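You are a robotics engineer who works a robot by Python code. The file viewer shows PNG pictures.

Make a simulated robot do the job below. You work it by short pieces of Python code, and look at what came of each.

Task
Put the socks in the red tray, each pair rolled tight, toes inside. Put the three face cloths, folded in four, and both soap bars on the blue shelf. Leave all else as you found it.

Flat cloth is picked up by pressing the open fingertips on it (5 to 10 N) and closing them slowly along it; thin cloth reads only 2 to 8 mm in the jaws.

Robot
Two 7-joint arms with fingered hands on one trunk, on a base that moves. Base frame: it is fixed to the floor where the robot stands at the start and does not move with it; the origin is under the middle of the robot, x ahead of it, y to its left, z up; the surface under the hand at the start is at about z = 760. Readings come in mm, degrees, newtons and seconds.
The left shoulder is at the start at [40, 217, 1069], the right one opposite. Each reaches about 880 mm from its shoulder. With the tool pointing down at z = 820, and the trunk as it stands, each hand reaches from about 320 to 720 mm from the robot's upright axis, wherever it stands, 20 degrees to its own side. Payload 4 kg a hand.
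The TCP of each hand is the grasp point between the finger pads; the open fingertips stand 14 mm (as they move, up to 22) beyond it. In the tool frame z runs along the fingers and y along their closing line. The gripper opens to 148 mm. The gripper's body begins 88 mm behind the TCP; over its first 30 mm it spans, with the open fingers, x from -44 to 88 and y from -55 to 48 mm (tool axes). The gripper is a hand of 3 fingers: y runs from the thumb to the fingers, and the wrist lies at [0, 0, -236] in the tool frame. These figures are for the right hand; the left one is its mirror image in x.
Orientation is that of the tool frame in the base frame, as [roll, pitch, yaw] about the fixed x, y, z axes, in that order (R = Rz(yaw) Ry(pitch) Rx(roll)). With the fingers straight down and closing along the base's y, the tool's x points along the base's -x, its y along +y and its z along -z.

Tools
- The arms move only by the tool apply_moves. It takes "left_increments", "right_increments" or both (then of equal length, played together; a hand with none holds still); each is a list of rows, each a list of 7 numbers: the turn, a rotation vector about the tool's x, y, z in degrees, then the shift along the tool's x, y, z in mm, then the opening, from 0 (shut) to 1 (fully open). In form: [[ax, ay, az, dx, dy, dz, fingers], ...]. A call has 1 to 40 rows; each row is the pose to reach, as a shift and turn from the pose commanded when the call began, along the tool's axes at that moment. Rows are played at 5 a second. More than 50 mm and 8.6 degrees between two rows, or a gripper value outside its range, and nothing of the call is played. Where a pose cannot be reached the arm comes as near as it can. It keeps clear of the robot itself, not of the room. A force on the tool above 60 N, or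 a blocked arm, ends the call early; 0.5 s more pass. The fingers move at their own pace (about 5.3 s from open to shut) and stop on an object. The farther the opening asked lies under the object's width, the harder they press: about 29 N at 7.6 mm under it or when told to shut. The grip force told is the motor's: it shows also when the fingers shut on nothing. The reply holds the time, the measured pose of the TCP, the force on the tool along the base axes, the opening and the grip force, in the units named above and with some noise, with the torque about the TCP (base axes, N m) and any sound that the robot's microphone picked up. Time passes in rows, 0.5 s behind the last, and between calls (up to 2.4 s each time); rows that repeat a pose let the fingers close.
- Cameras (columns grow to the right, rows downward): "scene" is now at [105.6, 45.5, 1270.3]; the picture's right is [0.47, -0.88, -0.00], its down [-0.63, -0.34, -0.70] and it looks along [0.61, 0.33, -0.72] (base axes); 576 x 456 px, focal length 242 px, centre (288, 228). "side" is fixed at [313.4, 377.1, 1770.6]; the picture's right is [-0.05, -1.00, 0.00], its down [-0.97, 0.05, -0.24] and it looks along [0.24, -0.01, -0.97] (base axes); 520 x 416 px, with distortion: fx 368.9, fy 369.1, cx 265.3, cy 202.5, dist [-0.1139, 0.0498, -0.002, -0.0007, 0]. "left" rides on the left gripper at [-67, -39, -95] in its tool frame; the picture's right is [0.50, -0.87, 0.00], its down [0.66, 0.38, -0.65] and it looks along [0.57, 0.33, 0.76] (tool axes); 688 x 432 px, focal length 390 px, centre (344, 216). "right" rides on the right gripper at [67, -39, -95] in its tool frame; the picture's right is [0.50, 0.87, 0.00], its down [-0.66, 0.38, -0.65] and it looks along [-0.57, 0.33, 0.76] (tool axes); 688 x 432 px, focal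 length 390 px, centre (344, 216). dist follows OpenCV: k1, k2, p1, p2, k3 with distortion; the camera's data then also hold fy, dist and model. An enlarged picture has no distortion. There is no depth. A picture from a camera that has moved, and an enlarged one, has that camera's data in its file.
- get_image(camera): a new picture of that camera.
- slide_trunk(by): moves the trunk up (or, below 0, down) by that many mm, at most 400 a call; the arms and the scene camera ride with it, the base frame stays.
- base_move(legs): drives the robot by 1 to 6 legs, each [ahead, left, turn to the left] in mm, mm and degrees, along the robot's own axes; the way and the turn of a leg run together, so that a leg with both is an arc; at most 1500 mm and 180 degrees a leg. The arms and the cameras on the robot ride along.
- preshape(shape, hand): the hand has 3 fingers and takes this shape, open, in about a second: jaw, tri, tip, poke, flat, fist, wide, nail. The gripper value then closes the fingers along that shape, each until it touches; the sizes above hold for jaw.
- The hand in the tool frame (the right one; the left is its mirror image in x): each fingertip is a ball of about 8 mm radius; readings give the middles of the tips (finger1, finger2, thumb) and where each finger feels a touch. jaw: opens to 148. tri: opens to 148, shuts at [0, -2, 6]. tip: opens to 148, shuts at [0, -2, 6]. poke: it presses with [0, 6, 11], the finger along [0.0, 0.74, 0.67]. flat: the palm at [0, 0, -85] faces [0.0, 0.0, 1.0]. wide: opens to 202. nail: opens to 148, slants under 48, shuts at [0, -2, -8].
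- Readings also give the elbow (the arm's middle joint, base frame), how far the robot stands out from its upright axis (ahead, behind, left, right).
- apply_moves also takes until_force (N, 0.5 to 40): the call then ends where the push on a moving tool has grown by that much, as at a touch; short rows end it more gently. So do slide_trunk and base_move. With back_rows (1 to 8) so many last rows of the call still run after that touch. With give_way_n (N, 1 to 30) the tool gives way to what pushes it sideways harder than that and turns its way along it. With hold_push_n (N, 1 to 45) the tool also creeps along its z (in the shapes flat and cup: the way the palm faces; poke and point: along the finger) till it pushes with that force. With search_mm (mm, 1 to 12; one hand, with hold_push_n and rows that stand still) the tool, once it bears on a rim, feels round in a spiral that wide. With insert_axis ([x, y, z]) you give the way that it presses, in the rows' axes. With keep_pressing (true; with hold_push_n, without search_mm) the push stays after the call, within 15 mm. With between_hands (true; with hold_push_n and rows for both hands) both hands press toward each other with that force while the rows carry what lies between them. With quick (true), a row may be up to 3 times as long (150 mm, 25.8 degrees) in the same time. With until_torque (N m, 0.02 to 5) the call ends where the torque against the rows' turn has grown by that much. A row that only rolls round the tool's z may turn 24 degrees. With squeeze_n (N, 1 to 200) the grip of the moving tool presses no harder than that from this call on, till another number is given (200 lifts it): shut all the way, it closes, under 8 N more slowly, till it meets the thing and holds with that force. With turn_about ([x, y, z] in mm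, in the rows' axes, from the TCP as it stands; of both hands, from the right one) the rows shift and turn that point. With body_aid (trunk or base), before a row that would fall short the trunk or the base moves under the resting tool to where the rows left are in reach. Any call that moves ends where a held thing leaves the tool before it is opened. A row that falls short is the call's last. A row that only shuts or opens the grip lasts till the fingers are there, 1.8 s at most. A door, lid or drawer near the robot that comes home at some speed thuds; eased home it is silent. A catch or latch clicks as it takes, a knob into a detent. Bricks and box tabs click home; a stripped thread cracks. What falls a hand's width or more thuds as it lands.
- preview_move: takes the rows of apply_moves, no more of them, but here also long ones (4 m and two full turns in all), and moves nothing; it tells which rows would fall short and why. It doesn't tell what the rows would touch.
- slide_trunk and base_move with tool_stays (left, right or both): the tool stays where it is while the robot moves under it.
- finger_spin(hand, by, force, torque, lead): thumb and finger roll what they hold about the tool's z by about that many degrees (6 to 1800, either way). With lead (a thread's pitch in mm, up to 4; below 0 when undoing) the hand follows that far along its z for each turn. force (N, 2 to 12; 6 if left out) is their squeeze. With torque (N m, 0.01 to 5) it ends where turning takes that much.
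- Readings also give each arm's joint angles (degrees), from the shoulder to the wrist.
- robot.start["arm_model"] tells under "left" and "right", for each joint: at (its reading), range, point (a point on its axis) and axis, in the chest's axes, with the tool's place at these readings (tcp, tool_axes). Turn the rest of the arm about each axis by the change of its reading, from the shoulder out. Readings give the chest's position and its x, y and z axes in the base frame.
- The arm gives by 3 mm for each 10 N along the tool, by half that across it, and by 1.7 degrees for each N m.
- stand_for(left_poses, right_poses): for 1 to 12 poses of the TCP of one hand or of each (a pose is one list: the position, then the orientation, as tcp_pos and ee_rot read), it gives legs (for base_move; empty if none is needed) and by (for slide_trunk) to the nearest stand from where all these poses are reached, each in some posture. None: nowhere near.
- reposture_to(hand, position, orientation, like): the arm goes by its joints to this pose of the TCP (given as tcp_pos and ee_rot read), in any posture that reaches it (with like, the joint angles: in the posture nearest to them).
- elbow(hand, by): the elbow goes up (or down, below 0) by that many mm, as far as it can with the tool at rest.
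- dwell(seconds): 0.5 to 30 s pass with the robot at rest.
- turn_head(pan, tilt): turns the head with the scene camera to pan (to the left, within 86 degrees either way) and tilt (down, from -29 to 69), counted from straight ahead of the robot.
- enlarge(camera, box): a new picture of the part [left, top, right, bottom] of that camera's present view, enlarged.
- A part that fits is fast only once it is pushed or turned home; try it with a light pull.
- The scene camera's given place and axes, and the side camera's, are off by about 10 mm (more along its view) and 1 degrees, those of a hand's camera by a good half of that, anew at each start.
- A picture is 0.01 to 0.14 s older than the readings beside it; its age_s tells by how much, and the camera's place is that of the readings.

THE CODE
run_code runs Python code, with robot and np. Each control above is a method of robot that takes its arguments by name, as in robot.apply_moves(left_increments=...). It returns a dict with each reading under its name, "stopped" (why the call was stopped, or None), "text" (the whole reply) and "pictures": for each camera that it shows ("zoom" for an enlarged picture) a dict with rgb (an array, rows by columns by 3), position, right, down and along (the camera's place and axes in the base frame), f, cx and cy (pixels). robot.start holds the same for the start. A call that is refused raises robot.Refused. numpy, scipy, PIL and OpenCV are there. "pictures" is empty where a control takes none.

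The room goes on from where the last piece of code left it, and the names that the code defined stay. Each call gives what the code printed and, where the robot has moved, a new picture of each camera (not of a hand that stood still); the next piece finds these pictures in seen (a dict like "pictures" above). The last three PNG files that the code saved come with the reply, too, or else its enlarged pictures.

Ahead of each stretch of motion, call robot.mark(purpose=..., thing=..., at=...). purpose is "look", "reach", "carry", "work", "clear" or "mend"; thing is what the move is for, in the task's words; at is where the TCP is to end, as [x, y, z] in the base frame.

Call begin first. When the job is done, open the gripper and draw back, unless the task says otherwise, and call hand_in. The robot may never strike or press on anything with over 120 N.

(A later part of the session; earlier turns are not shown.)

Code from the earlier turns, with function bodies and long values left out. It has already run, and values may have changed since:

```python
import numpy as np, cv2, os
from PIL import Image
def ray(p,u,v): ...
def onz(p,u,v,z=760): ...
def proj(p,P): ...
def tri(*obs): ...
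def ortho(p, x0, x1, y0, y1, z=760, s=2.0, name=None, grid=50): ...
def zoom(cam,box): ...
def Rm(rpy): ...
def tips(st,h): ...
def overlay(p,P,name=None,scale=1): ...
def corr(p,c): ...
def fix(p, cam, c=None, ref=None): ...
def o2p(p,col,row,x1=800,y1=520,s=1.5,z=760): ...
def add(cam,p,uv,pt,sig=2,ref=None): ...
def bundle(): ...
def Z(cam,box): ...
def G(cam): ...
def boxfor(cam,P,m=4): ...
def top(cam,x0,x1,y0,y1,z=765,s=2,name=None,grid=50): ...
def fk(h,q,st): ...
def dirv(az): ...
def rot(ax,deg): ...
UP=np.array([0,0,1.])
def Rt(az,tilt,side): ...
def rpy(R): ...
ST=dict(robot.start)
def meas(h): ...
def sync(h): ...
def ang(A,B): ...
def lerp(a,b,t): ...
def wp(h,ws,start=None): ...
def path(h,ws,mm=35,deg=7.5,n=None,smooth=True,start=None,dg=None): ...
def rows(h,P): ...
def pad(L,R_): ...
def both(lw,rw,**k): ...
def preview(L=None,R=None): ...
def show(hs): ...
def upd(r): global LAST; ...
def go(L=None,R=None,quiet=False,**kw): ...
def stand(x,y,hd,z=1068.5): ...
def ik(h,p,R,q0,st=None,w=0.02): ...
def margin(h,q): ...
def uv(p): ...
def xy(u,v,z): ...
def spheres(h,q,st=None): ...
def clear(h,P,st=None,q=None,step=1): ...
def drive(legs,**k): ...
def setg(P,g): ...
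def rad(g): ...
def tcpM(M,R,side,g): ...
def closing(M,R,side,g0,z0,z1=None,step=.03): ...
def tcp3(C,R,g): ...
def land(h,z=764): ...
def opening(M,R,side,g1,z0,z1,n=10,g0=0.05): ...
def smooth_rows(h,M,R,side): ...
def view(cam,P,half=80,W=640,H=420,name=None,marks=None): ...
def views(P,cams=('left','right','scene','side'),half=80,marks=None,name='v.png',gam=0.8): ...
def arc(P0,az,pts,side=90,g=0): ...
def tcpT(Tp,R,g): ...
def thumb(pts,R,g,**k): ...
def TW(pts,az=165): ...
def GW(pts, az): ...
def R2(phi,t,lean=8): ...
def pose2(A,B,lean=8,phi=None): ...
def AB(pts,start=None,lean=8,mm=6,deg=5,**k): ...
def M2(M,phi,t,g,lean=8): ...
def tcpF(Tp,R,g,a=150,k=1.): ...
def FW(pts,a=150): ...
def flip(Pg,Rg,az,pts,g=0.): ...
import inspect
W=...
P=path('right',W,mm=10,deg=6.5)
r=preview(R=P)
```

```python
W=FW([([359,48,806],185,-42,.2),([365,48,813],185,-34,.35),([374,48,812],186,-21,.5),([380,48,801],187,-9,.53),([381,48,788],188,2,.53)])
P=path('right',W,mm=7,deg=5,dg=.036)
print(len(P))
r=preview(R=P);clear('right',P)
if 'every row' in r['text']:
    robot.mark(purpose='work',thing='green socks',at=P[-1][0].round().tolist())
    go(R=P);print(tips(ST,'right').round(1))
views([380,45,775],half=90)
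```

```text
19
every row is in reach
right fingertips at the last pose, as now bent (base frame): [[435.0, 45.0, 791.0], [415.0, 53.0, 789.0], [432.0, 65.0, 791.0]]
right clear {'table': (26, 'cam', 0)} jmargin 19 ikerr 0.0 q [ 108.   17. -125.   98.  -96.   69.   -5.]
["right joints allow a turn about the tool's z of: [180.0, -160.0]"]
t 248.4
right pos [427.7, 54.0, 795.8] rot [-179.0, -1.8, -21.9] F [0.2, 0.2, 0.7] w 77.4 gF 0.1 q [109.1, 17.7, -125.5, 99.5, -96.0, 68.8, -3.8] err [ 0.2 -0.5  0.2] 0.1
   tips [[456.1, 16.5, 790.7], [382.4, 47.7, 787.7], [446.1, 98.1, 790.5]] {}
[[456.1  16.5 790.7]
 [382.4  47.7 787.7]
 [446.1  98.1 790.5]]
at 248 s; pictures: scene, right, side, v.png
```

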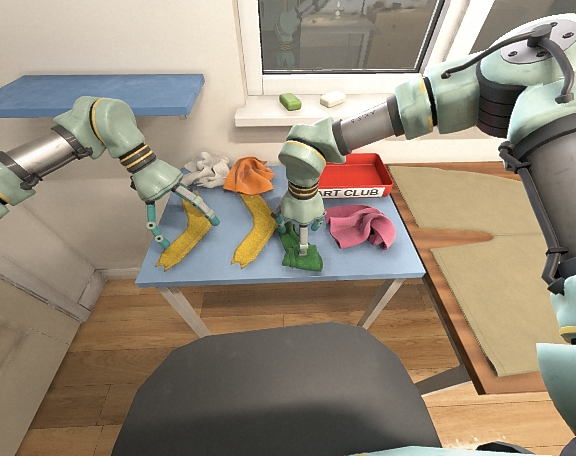

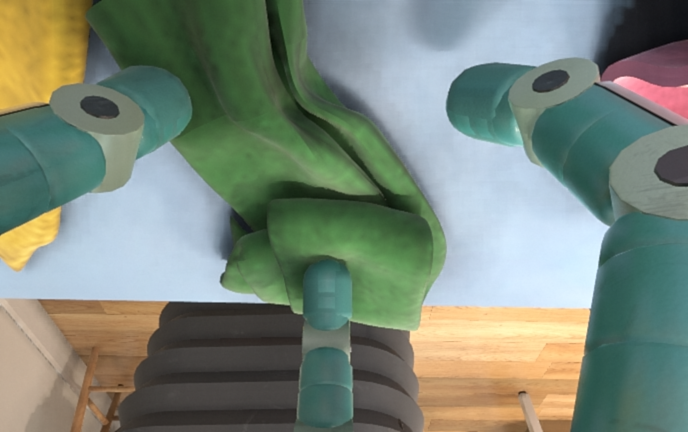

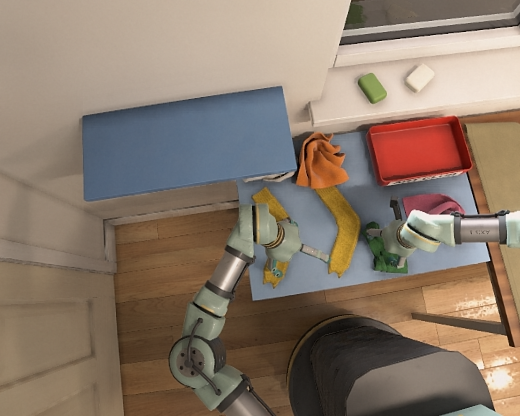

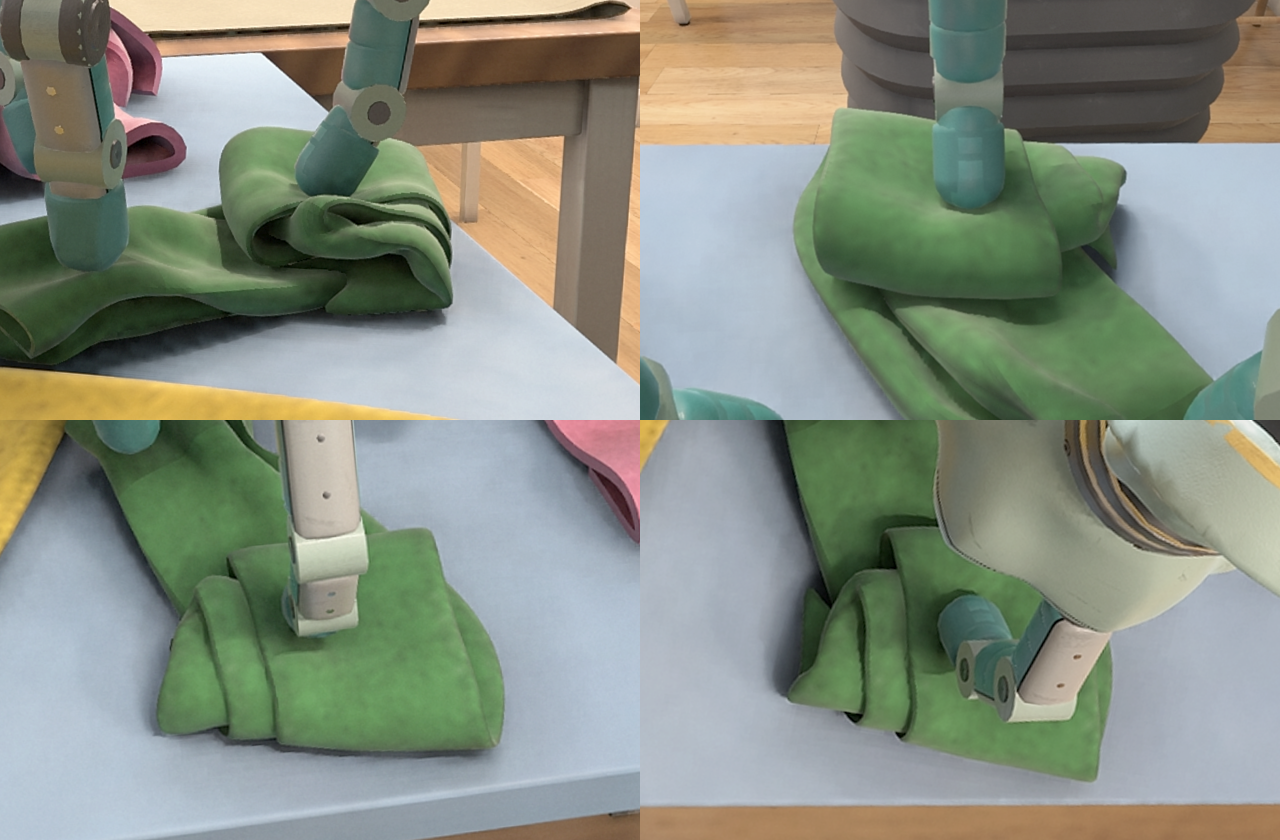

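```python
W=FW([([380,48,781],188,5,.53),([336,47,781],184,10,.53)])
P=path('right',W[:1],mm=3.5)
P+=path('right',W[1:],mm=8,start=P[-1])
r=preview(R=P)
if 'every row' in r['text']:
    robot.mark(purpose='work',thing='green socks',at=P[-1][0].round().tolist())
    go(R=P);print(tips(ST,'right').round(1))
views([350,50,775],half=110)
```

```text
every row is in reach
right fingertips at the last pose, as now bent (base frame): [[407.0, 11.0, 793.0], [337.0, 47.0, 781.0], [403.0, 92.0, 793.0]]
["right joints allow a turn about the tool's z of: [190.0, -200.0]"]
t 250.4
right pos [381.5, 49.4, 795.4] rot [-175.0, -8.8, -26.3] F [0.9, -0.5, 1.3] w 77.7 gF 0.1 q [112.7, 17.2, -127.8, 116.8, -112.0, 65.1, 25.2] err [ 0.2 -0.8  0.3] 0.2
   tips [[407.7, 10.0, 793.6], [337.5, 46.4, 780.9], [403.5, 92.1, 793.5]] {}
[[407.7  10.  793.6]
 [337.5  46.4 780.9]
 [403.5  92.1 793.5]]
at 251 s; pictures: scene, right, side, v.png
```

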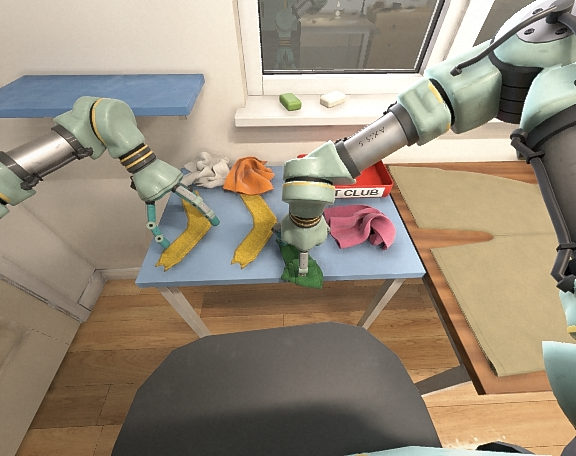

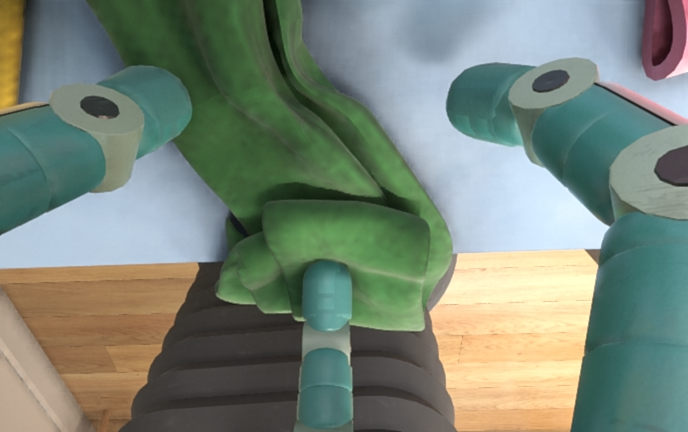

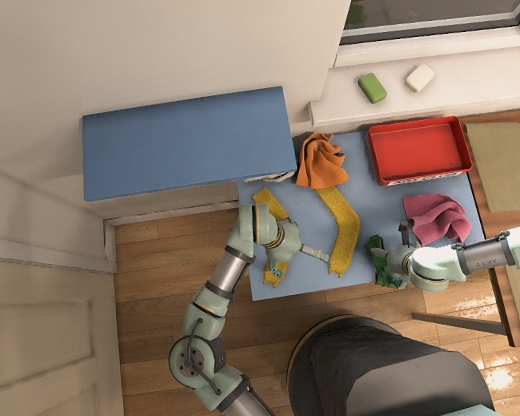

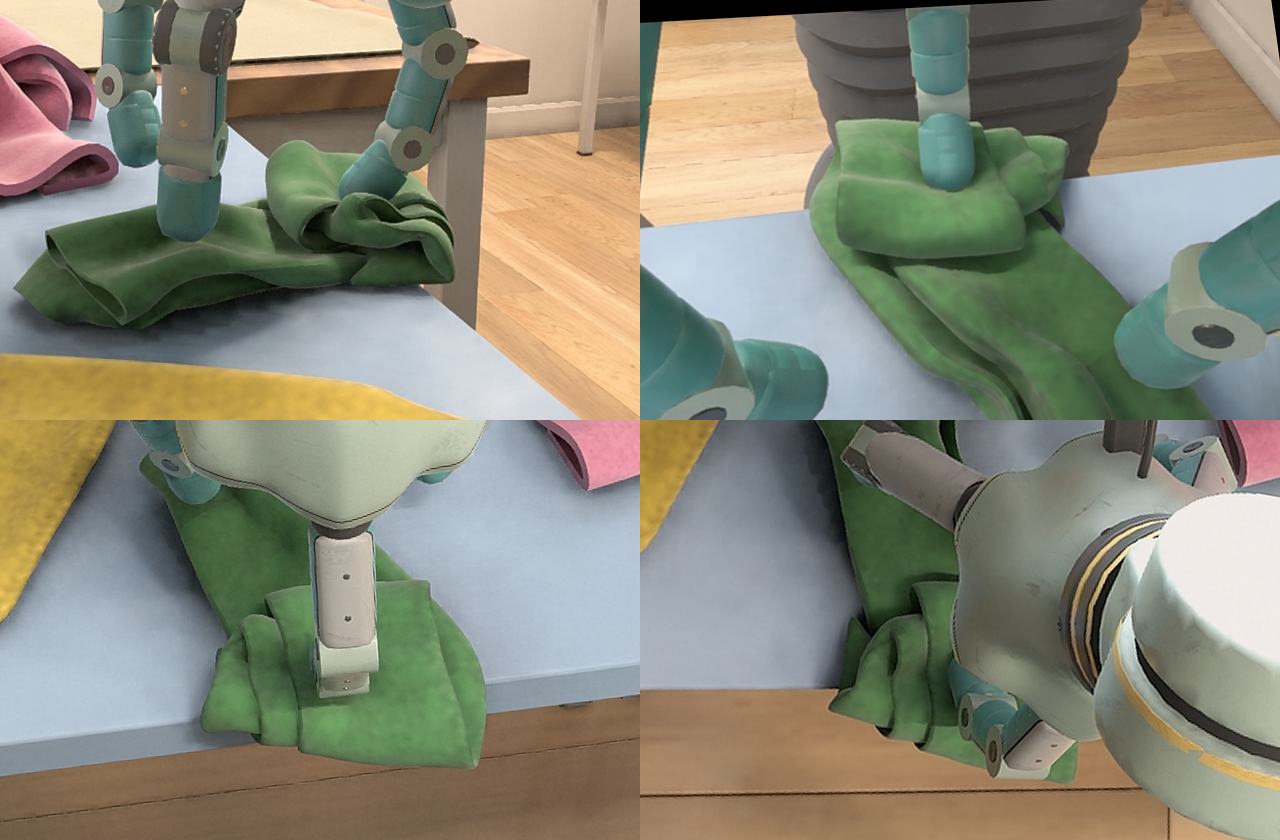

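```python
W=FW([([333,47,793],183,14,.53),([320,47,802],182,20,.53),([300,47,800],181,27,.53)])
P=path('right',W,mm=9,deg=5)
r=preview(R=P)
if 'every row' in r['text']:
    robot.mark(purpose='reach',thing='green socks',at=P[-1][0].round().tolist())
    go(R=P);print(tips(ST,'right').round(1))
views([350,50,775],half=110)
```

```text
every row is in reach
right fingertips at the last pose, as now bent (base frame): [[363.0, 7.0, 832.0], [301.0, 47.0, 800.0], [362.0, 88.0, 832.0]]
["right joints allow a turn about the tool's z of: [150.0, -250.0]"]
t 252.5
right pos [339.7, 46.7, 826.7] rot [-165.8, -23.2, -31.9] F [1.1, -1.0, -1.2] w 78.0 gF 0.0 q [118.5, 9.4, -128.5, 136.2, -137.7, 78.6, 57.7] err [ 0.4 -1.  -0.1] 0.1
   tips [[363.3, 6.0, 831.8], [300.4, 45.8, 800.1], [363.4, 88.2, 832.1]] {}
[[363.3   6.  831.8]
 [300.4  45.8 800.1]
 [363.4  88.2 832.1]]
at 253 s; pictures: scene, right, side, v.png
```

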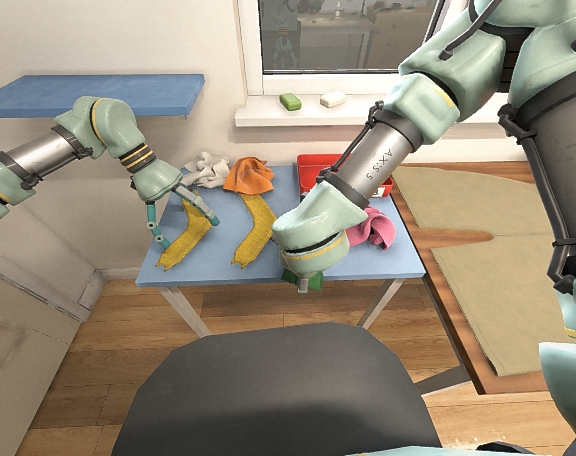

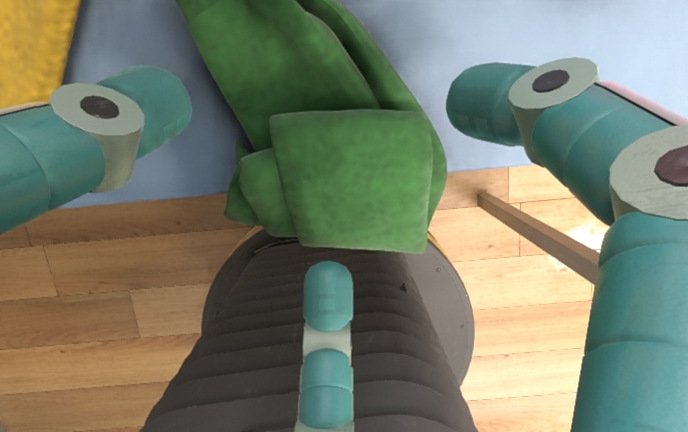

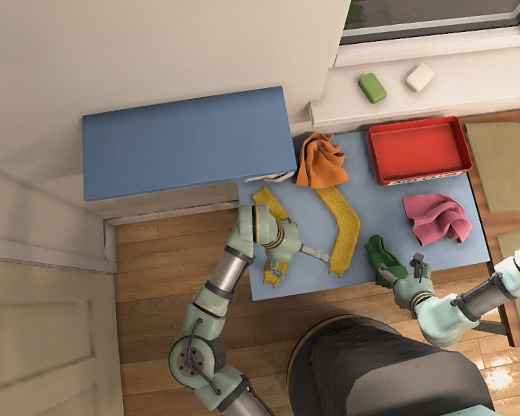

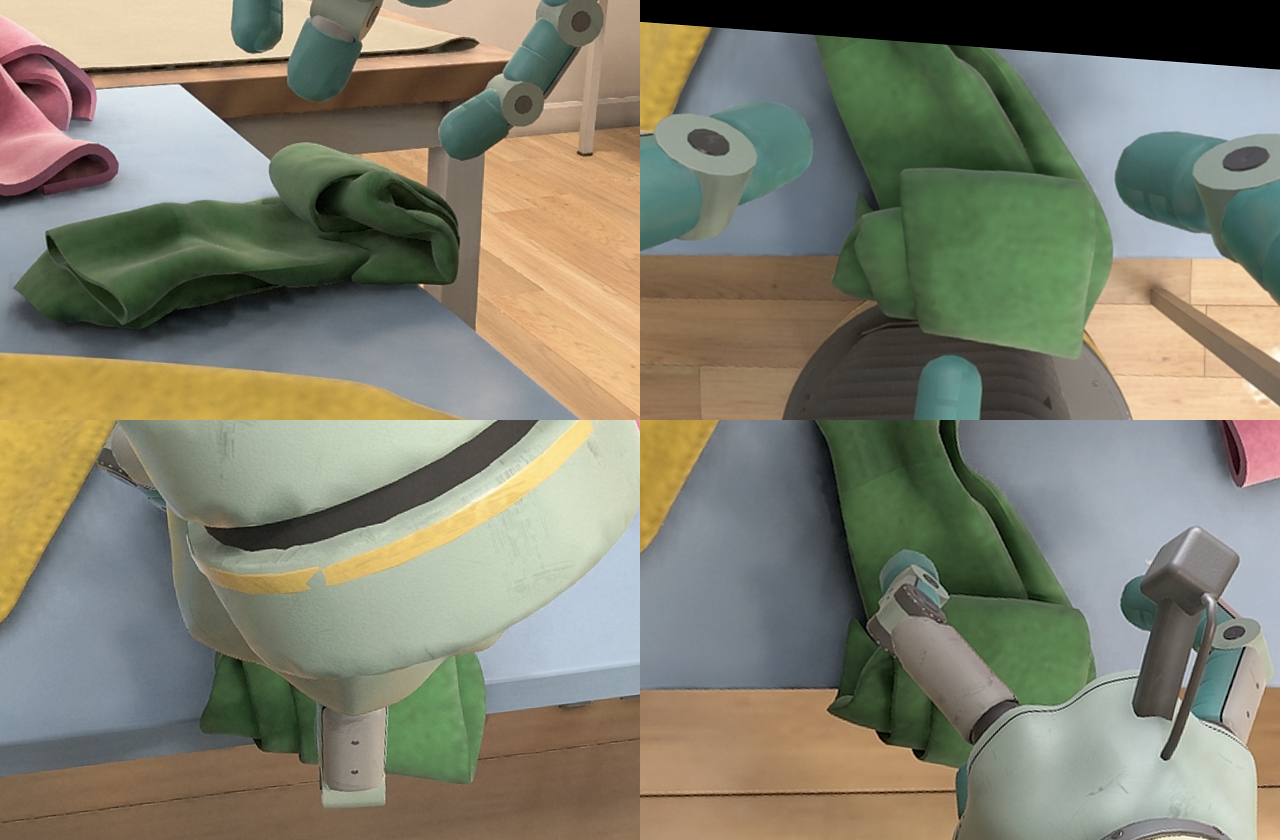

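```python
W=FW([([287,46,786],180,35,.57),([285,45,760],178,43,.6),([298,44,745],178,43,.6),([317,44,746],178,43,.6),([318,44,758],178,43,.52),([322,45,769],178,43,.41),([328,45,777],178,43,.29),([332,45,779],178,43,.16),([332,45,779],178,43,.09)])
P=path('right',W[:4],mm=11,deg=5,dg=.036)
P+=path('right',W[4:],mm=7,dg=.033,start=P[-1])
P+=[[P[-1][0],P[-1][1],0.]]*3
print(len(P))
r=preview(R=P)
if 'every row' in r['text']:
    robot.mark(purpose='reach',thing='green socks',at=P[-1][0].round().tolist())
    go(R=P,squeeze_n=4);print(tips(ST,'right').round(1))
views([355,50,780],half=100)
```

```text
26
every row is in reach
right fingertips at the last pose, as now bent (base frame): [[358.0, 3.0, 804.0], [308.0, 45.0, 757.0], [361.0, 84.0, 805.0]]
['left_mean force: [-0.55, 0.02, 0.3]', 'right_mean force: [1.4, -0.19, -0.9]', "right joints allow a turn about the tool's z of: [100.0, -260.0]"]
t 260.1
right pos [339.2, 44.0, 793.7] rot [-155.1, -36.0, -40.3] F [1.6, -0.4, -1.0] w 22.9 gF 4.3 q [112.8, -6.5, -138.6, 140.0, -161.1, 98.9, 77.5] err [ 0.6 -0.8  0.3] 0.2
   tips [[346.6, 31.0, 795.3], [331.5, 44.1, 780.3], [349.3, 58.1, 795.9]] {}
[[346.6  31.  795.3]
 [331.5  44.1 780.3]
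 [349.3  58.1 795.9]]
at 260 s; pictures: scene, right, side, v.png
```

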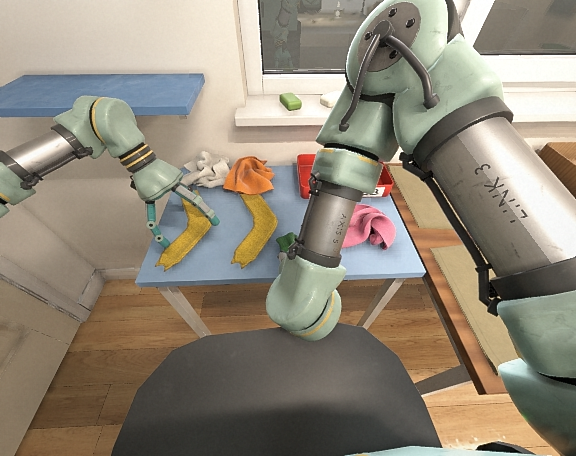

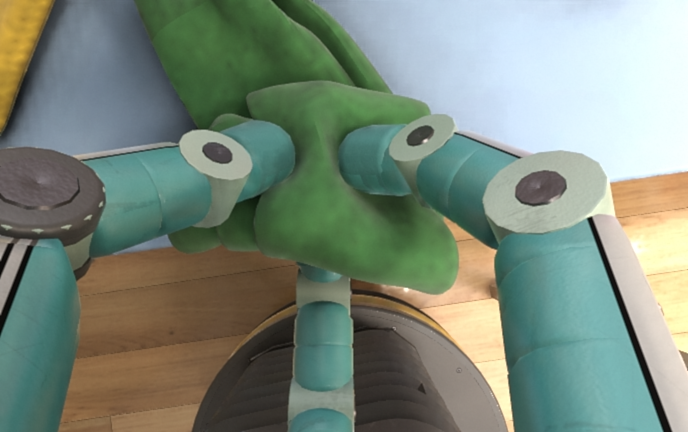

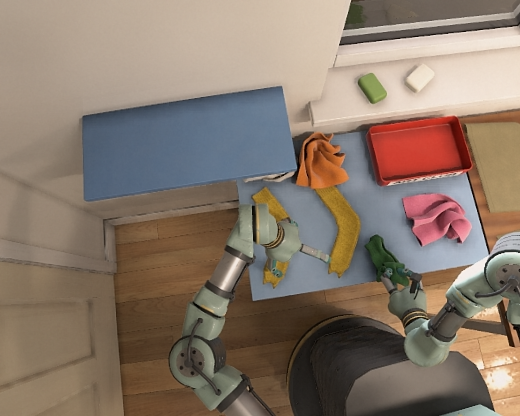

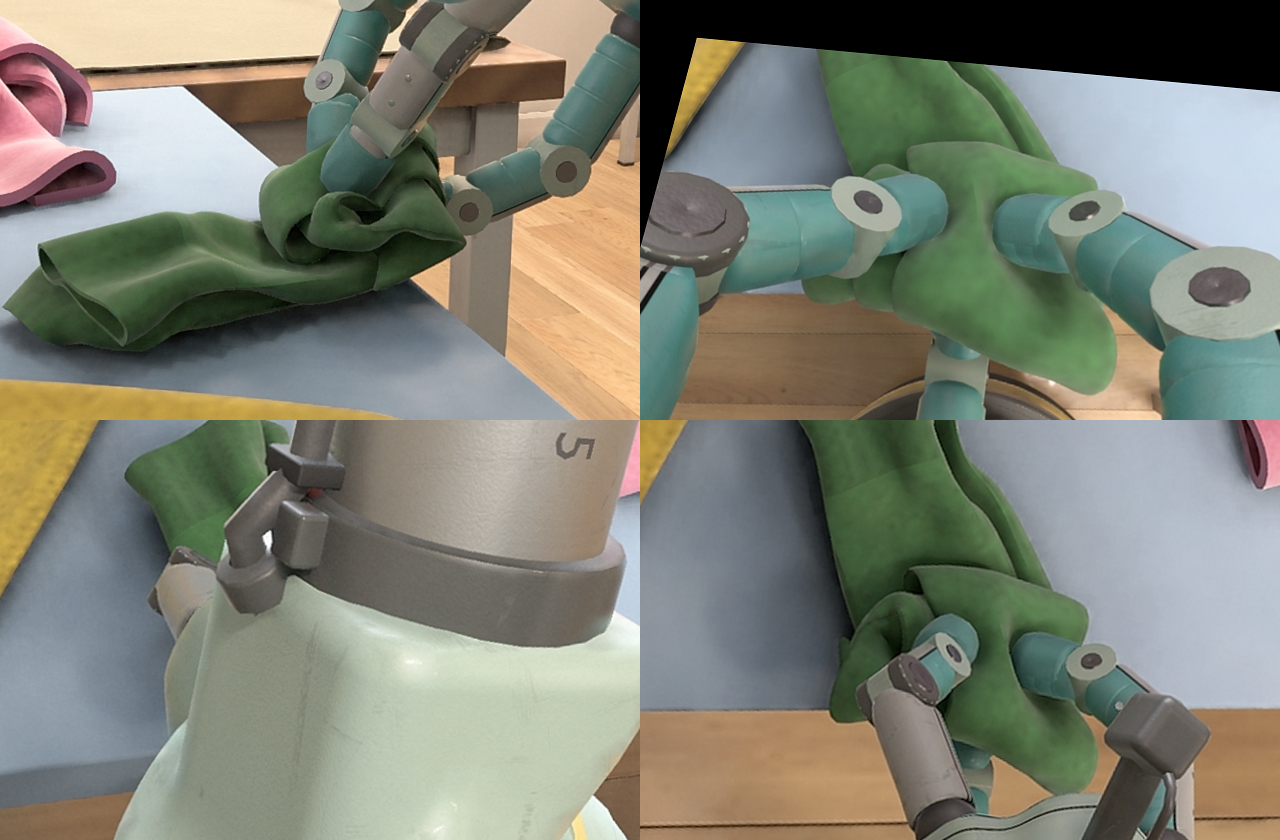

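```python
W=[([348,46,802],Rt(183,20,150),0),([362,51,807],Rt(190,-5,150),0),([378,58,805],Rt(197,-25,150),0),([393,65,796],Rt(203,-42,150),0)]
P=path('right',W,mm=10,deg=6.5)
r=preview(R=P);clear('right',P)
if 'every row' in r['text']:
    robot.mark(purpose='work',thing='green socks',at=P[-1][0].round().tolist())
    go(R=P);print(tips(ST,'right').round(1))
views([390,60,780],half=100)
```

```text
every row is in reach
right fingertips at the last pose, as now bent (base frame): [[400.0, 55.0, 789.0], [380.0, 60.0, 803.0], [390.0, 79.0, 787.0]]
right clear {'table': (28, 'cam', 13)} jmargin 6 ikerr 0.0 q [  95.   -4. -136.   46.  -79.  127.  -83.]
["right joints allow a turn about the tool's z of: [250.0, -90.0]"]
t 264.4
right pos [392.8, 64.7, 795.9] rot [155.9, 35.4, -15.0] F [0.0, 0.7, 1.2] w 22.3 gF 4.1 q [95.2, -1.7, -131.0, 49.2, -82.7, 126.8, -79.2] err [-0.2 -0.3 -0.1] 0.3
   tips [[399.8, 55.5, 788.3], [379.9, 59.0, 802.4], [389.7, 78.7, 787.1]] {}
[[399.8  55.5 788.3]
 [379.9  59.  802.4]
 [389.7  78.7 787.1]]
at 264 s; pictures: scene, right, side, v.png
```

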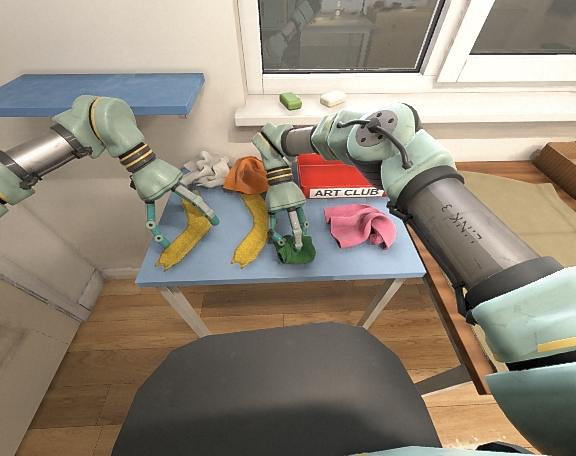

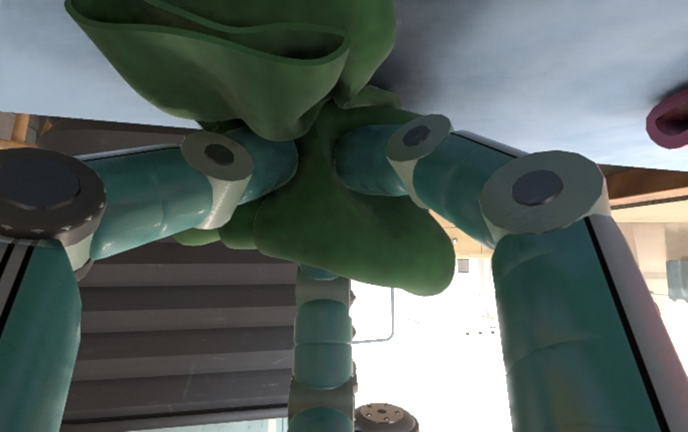

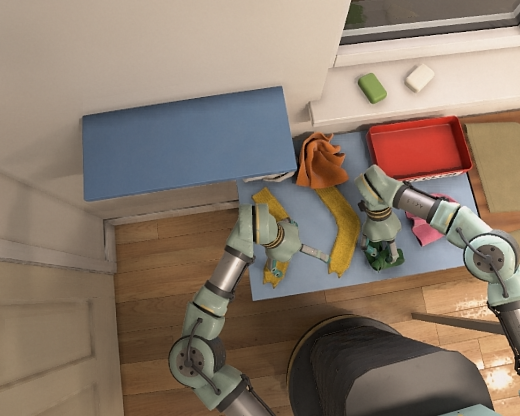

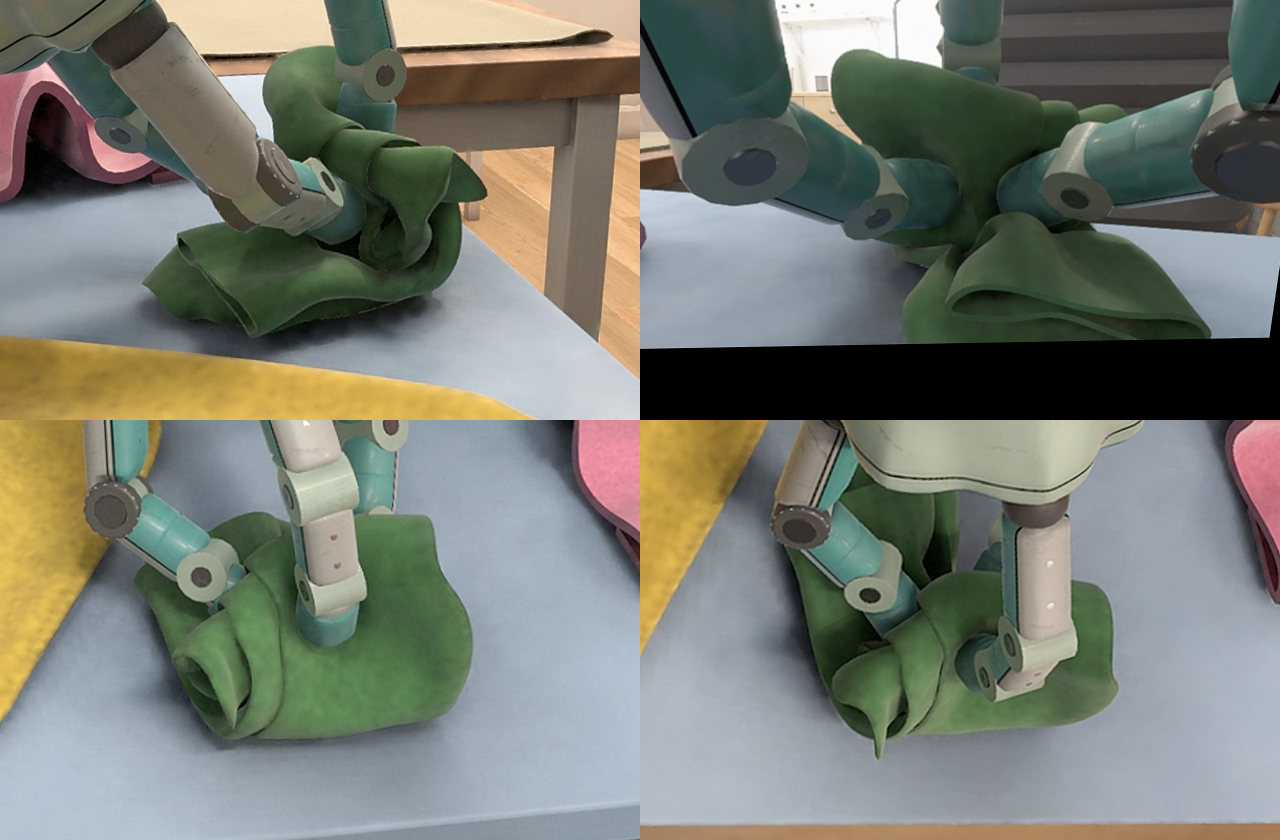

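```python
W=FW([([382,62,810],205,-42,.25),([388,67,818],207,-33,.38),([397,74,817],209,-20,.5),([403,79,806],210,-8,.53),([404,80,791],210,2,.53)])
P=path('right',W,mm=7,deg=5,dg=.036)
print(len(P))
r=preview(R=P);clear('right',P)
if 'every row' in r['text']:
    robot.mark(purpose='work',thing='green socks',at=P[-1][0].round().tolist())
    go(R=P);print(tips(ST,'right').round(1))
views([400,70,780],half=90)
```

```text
19
every row is in reach
right fingertips at the last pose, as now bent (base frame): [[457.0, 97.0, 795.0], [432.0, 96.0, 794.0], [445.0, 119.0, 795.0]]
right clear {'table': (28, 'cam', 0)} jmargin 12 ikerr 0.0 q [ 102.   13. -116.   88. -100.   79.  -32.]
["right joints allow a turn about the tool's z of: [230.0, -140.0]"]
t 268.8
right pos [443.7, 102.8, 799.0] rot [-178.8, -2.0, -0.1] F [-0.2, -0.2, 0.6] w 77.7 gF 0.0 q [99.4, 15.2, -110.4, 89.8, -106.8, 83.9, -31.7] err [-1.  -0.7  0.4] 0.3
   tips [[484.6, 78.7, 793.9], [402.9, 79.3, 790.6], [443.9, 149.6, 794.1]] {}
[[484.6  78.7 793.9]
 [402.9  79.3 790.6]
 [443.9 149.6 794.1]]
at 269 s; pictures: scene, right, side, v.png
```

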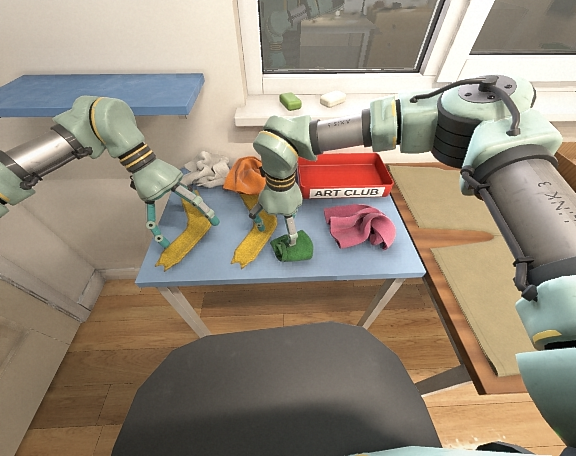

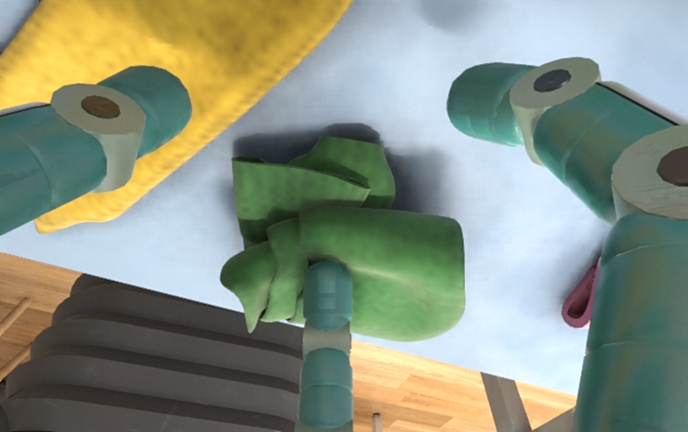

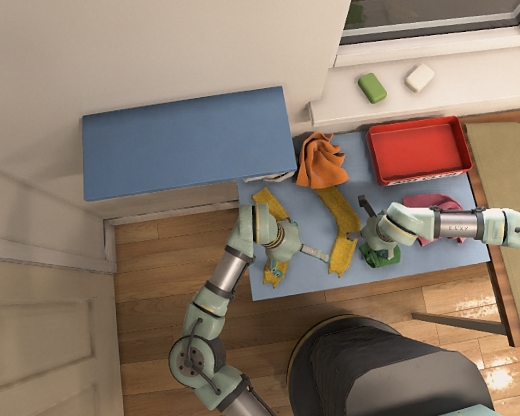

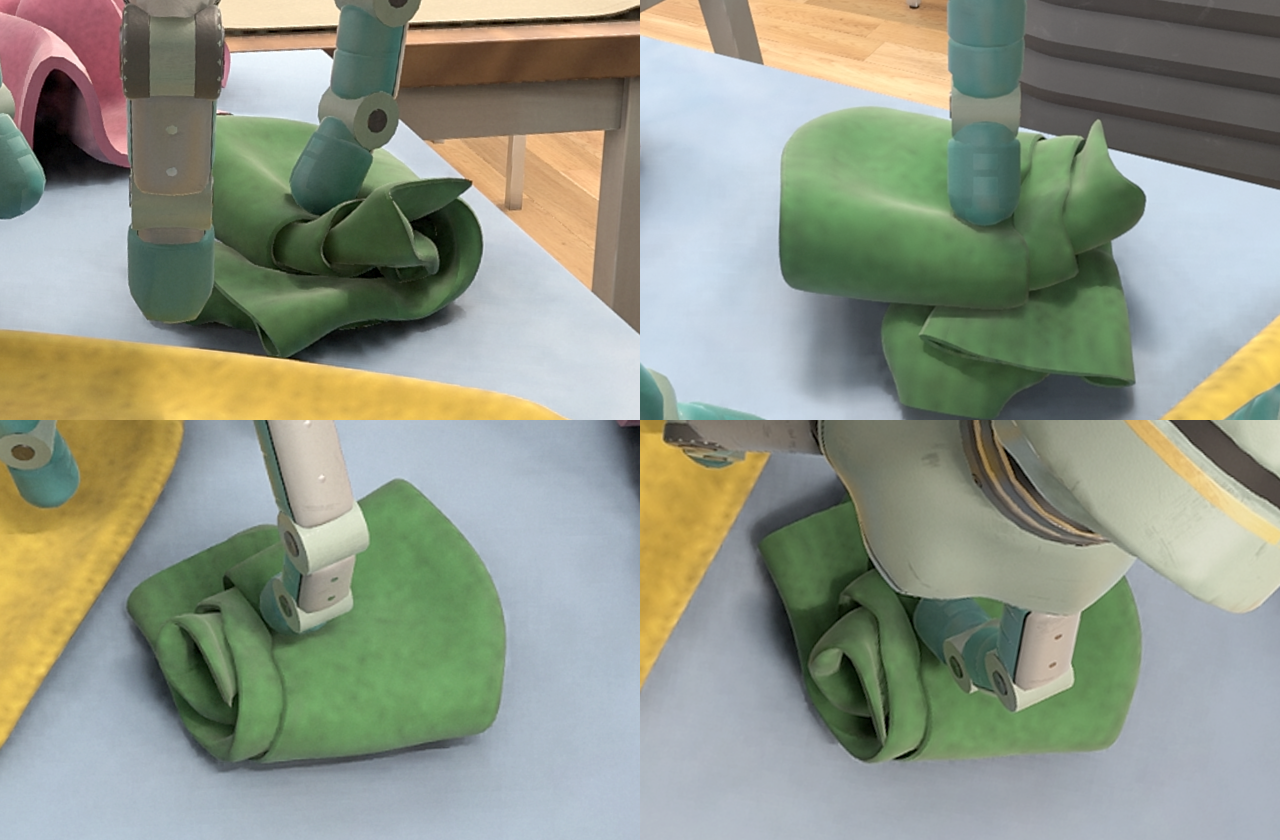

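```python
a,_=top('right',330,500,-10,160,z=785,s=3.6,grid=20)
b,_=top('right',330,500,-10,160,z=765,s=3.6,grid=20)
c,_=top('side',330,500,-10,160,z=782,s=3.6,grid=20)
d,_=top('scene',330,500,-10,160,z=775,s=3.6,grid=20)
Image.fromarray(np.vstack([np.hstack([a,b]),np.hstack([c,d])])).save('t.png')
```

```text
at 269 s; pictures: t.png
```

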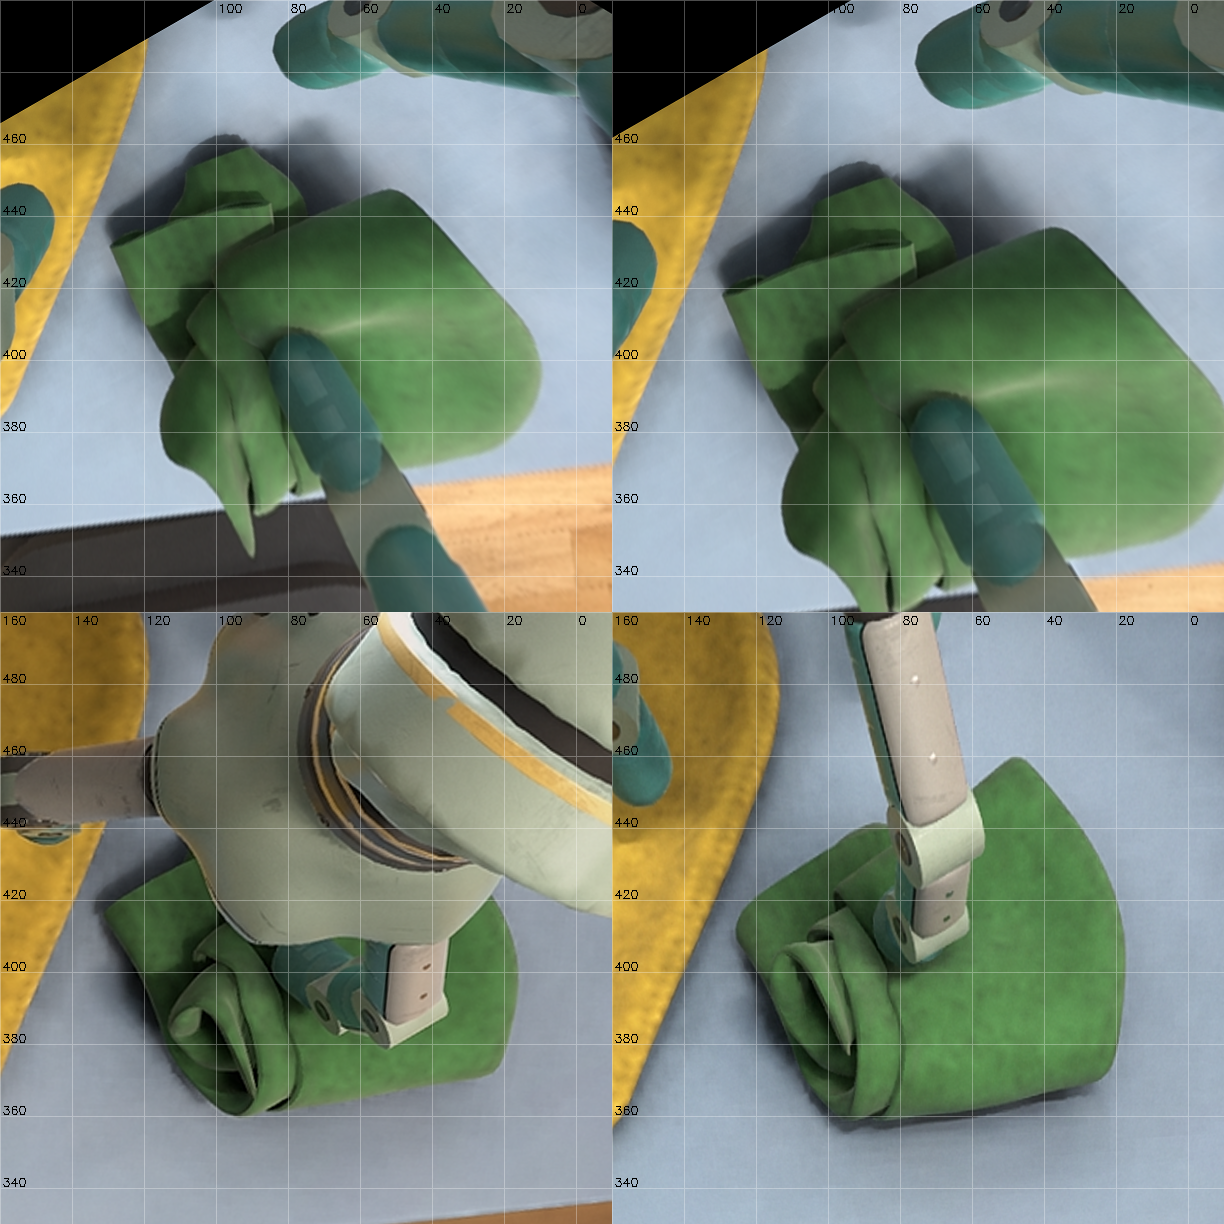

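```python
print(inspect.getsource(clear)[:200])
Rg=Rt(292,15,90);M=np.array([407,78,0.])
W=[(tcpF([400,78,812],Rt(213,2,150),.58),Rt(213,2,150),.58),(tcpM(M+UP*812,Rg,90,.74),Rg,.74),(tcpM(M+UP*770.3,Rg,90,.78),Rg,.78)]
P=path('right',W,mm=10,deg=5,dg=.036)
def tipsof(p,R,g,h='right'):
    A=(30,150,-90) if h=='right' else (150,30,-90)
    return np.array([p+R@np.array([rad(g)*np.cos(np.radians(a)),rad(g)*np.sin(np.radians(a)),6]) for a in A])
for w in P: print(round(w[2],2),tipsof(*w).round().tolist())
r=preview(R=P);clear('right',P)
if 'every row' in r['text']:
    robot.mark(purpose='reach',thing='green socks',at=P[-1][0].round().tolist())
    go(R=P);print(tips(ST,'right').round(1))
views([405,70,780],half=90)
```

```text
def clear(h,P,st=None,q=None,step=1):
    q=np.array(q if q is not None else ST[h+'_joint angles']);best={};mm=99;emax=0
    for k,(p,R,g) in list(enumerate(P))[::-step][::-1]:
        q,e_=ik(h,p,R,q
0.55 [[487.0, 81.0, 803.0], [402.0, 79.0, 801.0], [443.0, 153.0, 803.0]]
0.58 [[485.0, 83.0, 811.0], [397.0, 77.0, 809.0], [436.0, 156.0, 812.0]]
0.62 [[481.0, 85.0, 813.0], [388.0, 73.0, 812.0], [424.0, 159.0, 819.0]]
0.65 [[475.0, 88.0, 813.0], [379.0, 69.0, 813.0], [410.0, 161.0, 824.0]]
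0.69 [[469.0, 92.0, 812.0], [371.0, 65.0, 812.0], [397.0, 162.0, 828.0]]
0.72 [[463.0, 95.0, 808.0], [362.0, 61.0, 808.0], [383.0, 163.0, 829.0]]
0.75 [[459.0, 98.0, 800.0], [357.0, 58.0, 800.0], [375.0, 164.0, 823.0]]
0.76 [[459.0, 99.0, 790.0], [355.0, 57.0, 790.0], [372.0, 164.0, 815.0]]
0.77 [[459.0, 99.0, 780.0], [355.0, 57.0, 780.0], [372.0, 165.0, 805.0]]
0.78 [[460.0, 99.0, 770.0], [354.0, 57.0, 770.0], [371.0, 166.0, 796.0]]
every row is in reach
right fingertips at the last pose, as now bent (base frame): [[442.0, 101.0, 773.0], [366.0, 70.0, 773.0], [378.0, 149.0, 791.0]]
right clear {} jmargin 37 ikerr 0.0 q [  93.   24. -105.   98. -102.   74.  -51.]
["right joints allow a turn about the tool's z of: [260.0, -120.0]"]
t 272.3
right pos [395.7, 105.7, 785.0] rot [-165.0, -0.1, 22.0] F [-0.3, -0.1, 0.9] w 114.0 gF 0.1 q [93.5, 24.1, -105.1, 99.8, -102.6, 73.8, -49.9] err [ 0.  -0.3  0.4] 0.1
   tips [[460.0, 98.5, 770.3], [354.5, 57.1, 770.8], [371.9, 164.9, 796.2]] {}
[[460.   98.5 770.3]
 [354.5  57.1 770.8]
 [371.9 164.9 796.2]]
at 272 s; pictures: scene, right, side, v.png
```

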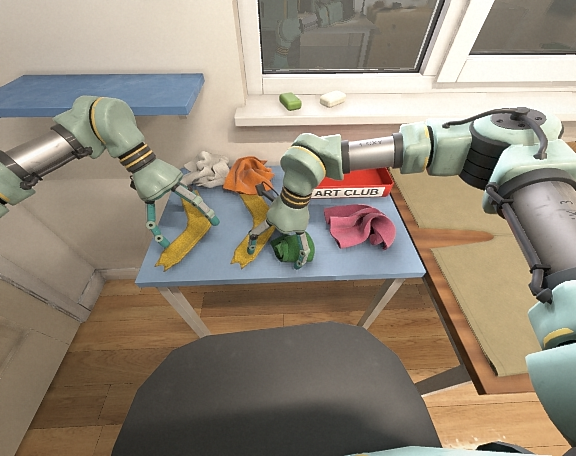

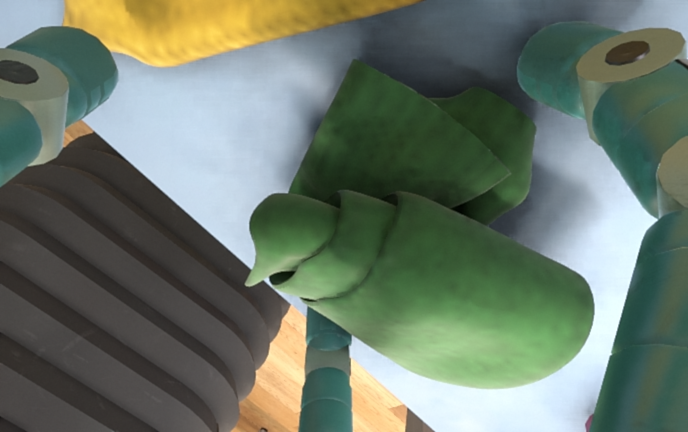

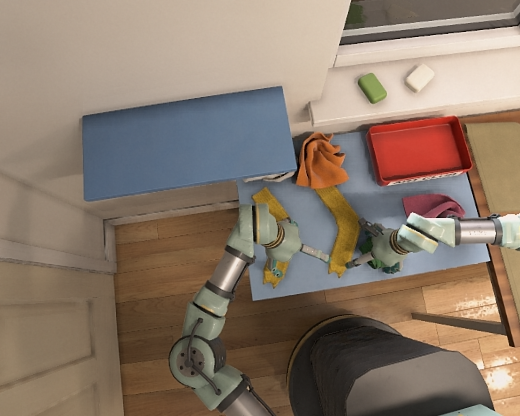

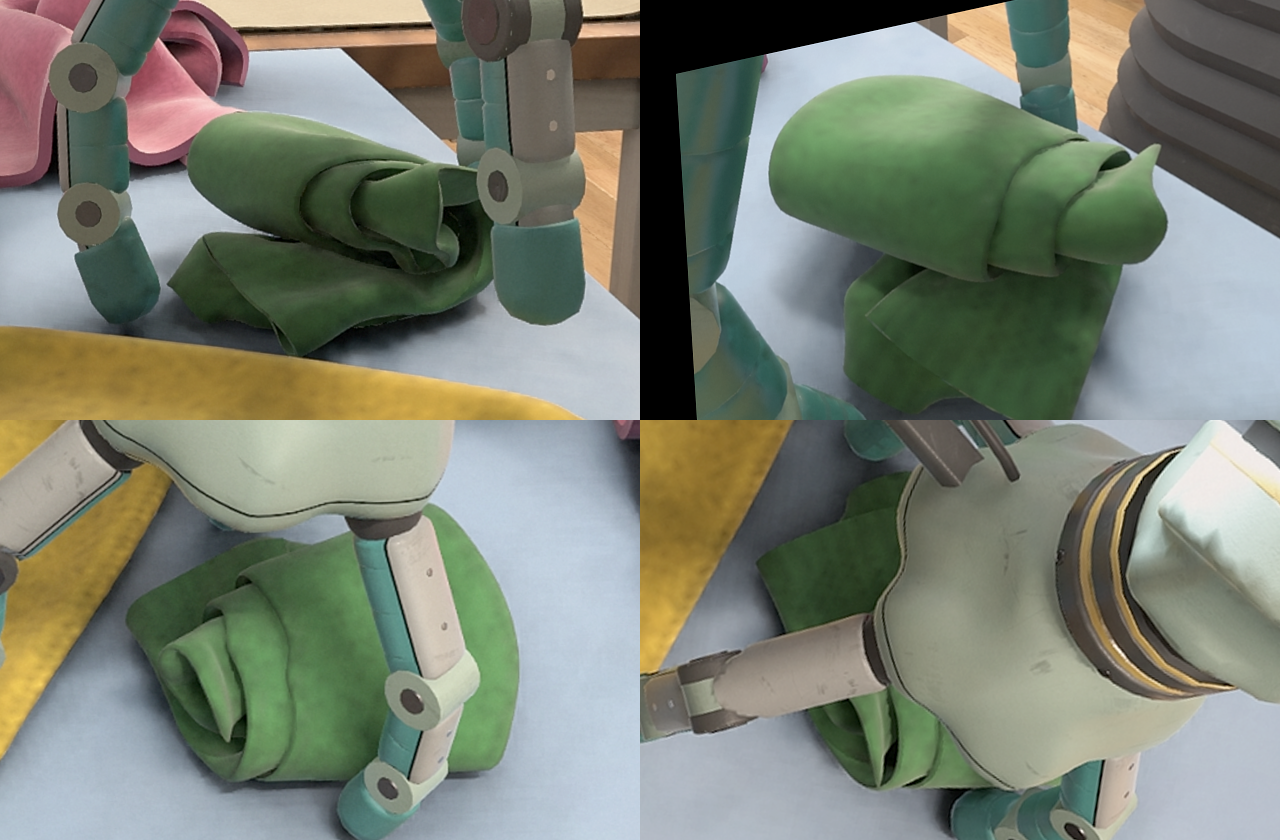

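```python
P=[]
gs=np.arange(.75,.29,-.033)
for i,g in enumerate(gs):
    f=i/(len(gs)-1);z=770.3+max(0,f-.35)/.65*10
    P.append([tcpM(M+dirv(22)*(-12*f)+dirv(112)*(-4*f)+UP*z,Rg,90,g+.02),Rg,g])
P.append([tcpM(M+dirv(22)*(-12)+dirv(112)*(-4)+UP*780.3,Rg,90,gs[-1]),Rg,gs[-1]])
robot.mark(purpose='reach',thing='green socks',at=P[-1][0].round().tolist())
go(R=P);print(tips(ST,'right').round(1))
views([400,70,785],half=90)
```

```text
["right joints allow a turn about the tool's z of: [260.0, -120.0]"]
t 275.9
right pos [392.1, 82.3, 790.5] rot [-165.0, -0.1, 22.0] F [-0.3, 0.0, 1.1] w 43.8 gF 1.7 q [94.4, 27.8, -105.3, 103.3, -102.7, 74.0, -50.3] err [-0.1 -0.3  0.3] 0.1
   tips [[416.2, 81.1, 782.4], [376.0, 63.3, 782.4], [380.4, 109.6, 793.7]] {}
[[416.2  81.1 782.4]
 [376.   63.3 782.4]
 [380.4 109.6 793.7]]
at 276 s; pictures: scene, right, side, v.png
```

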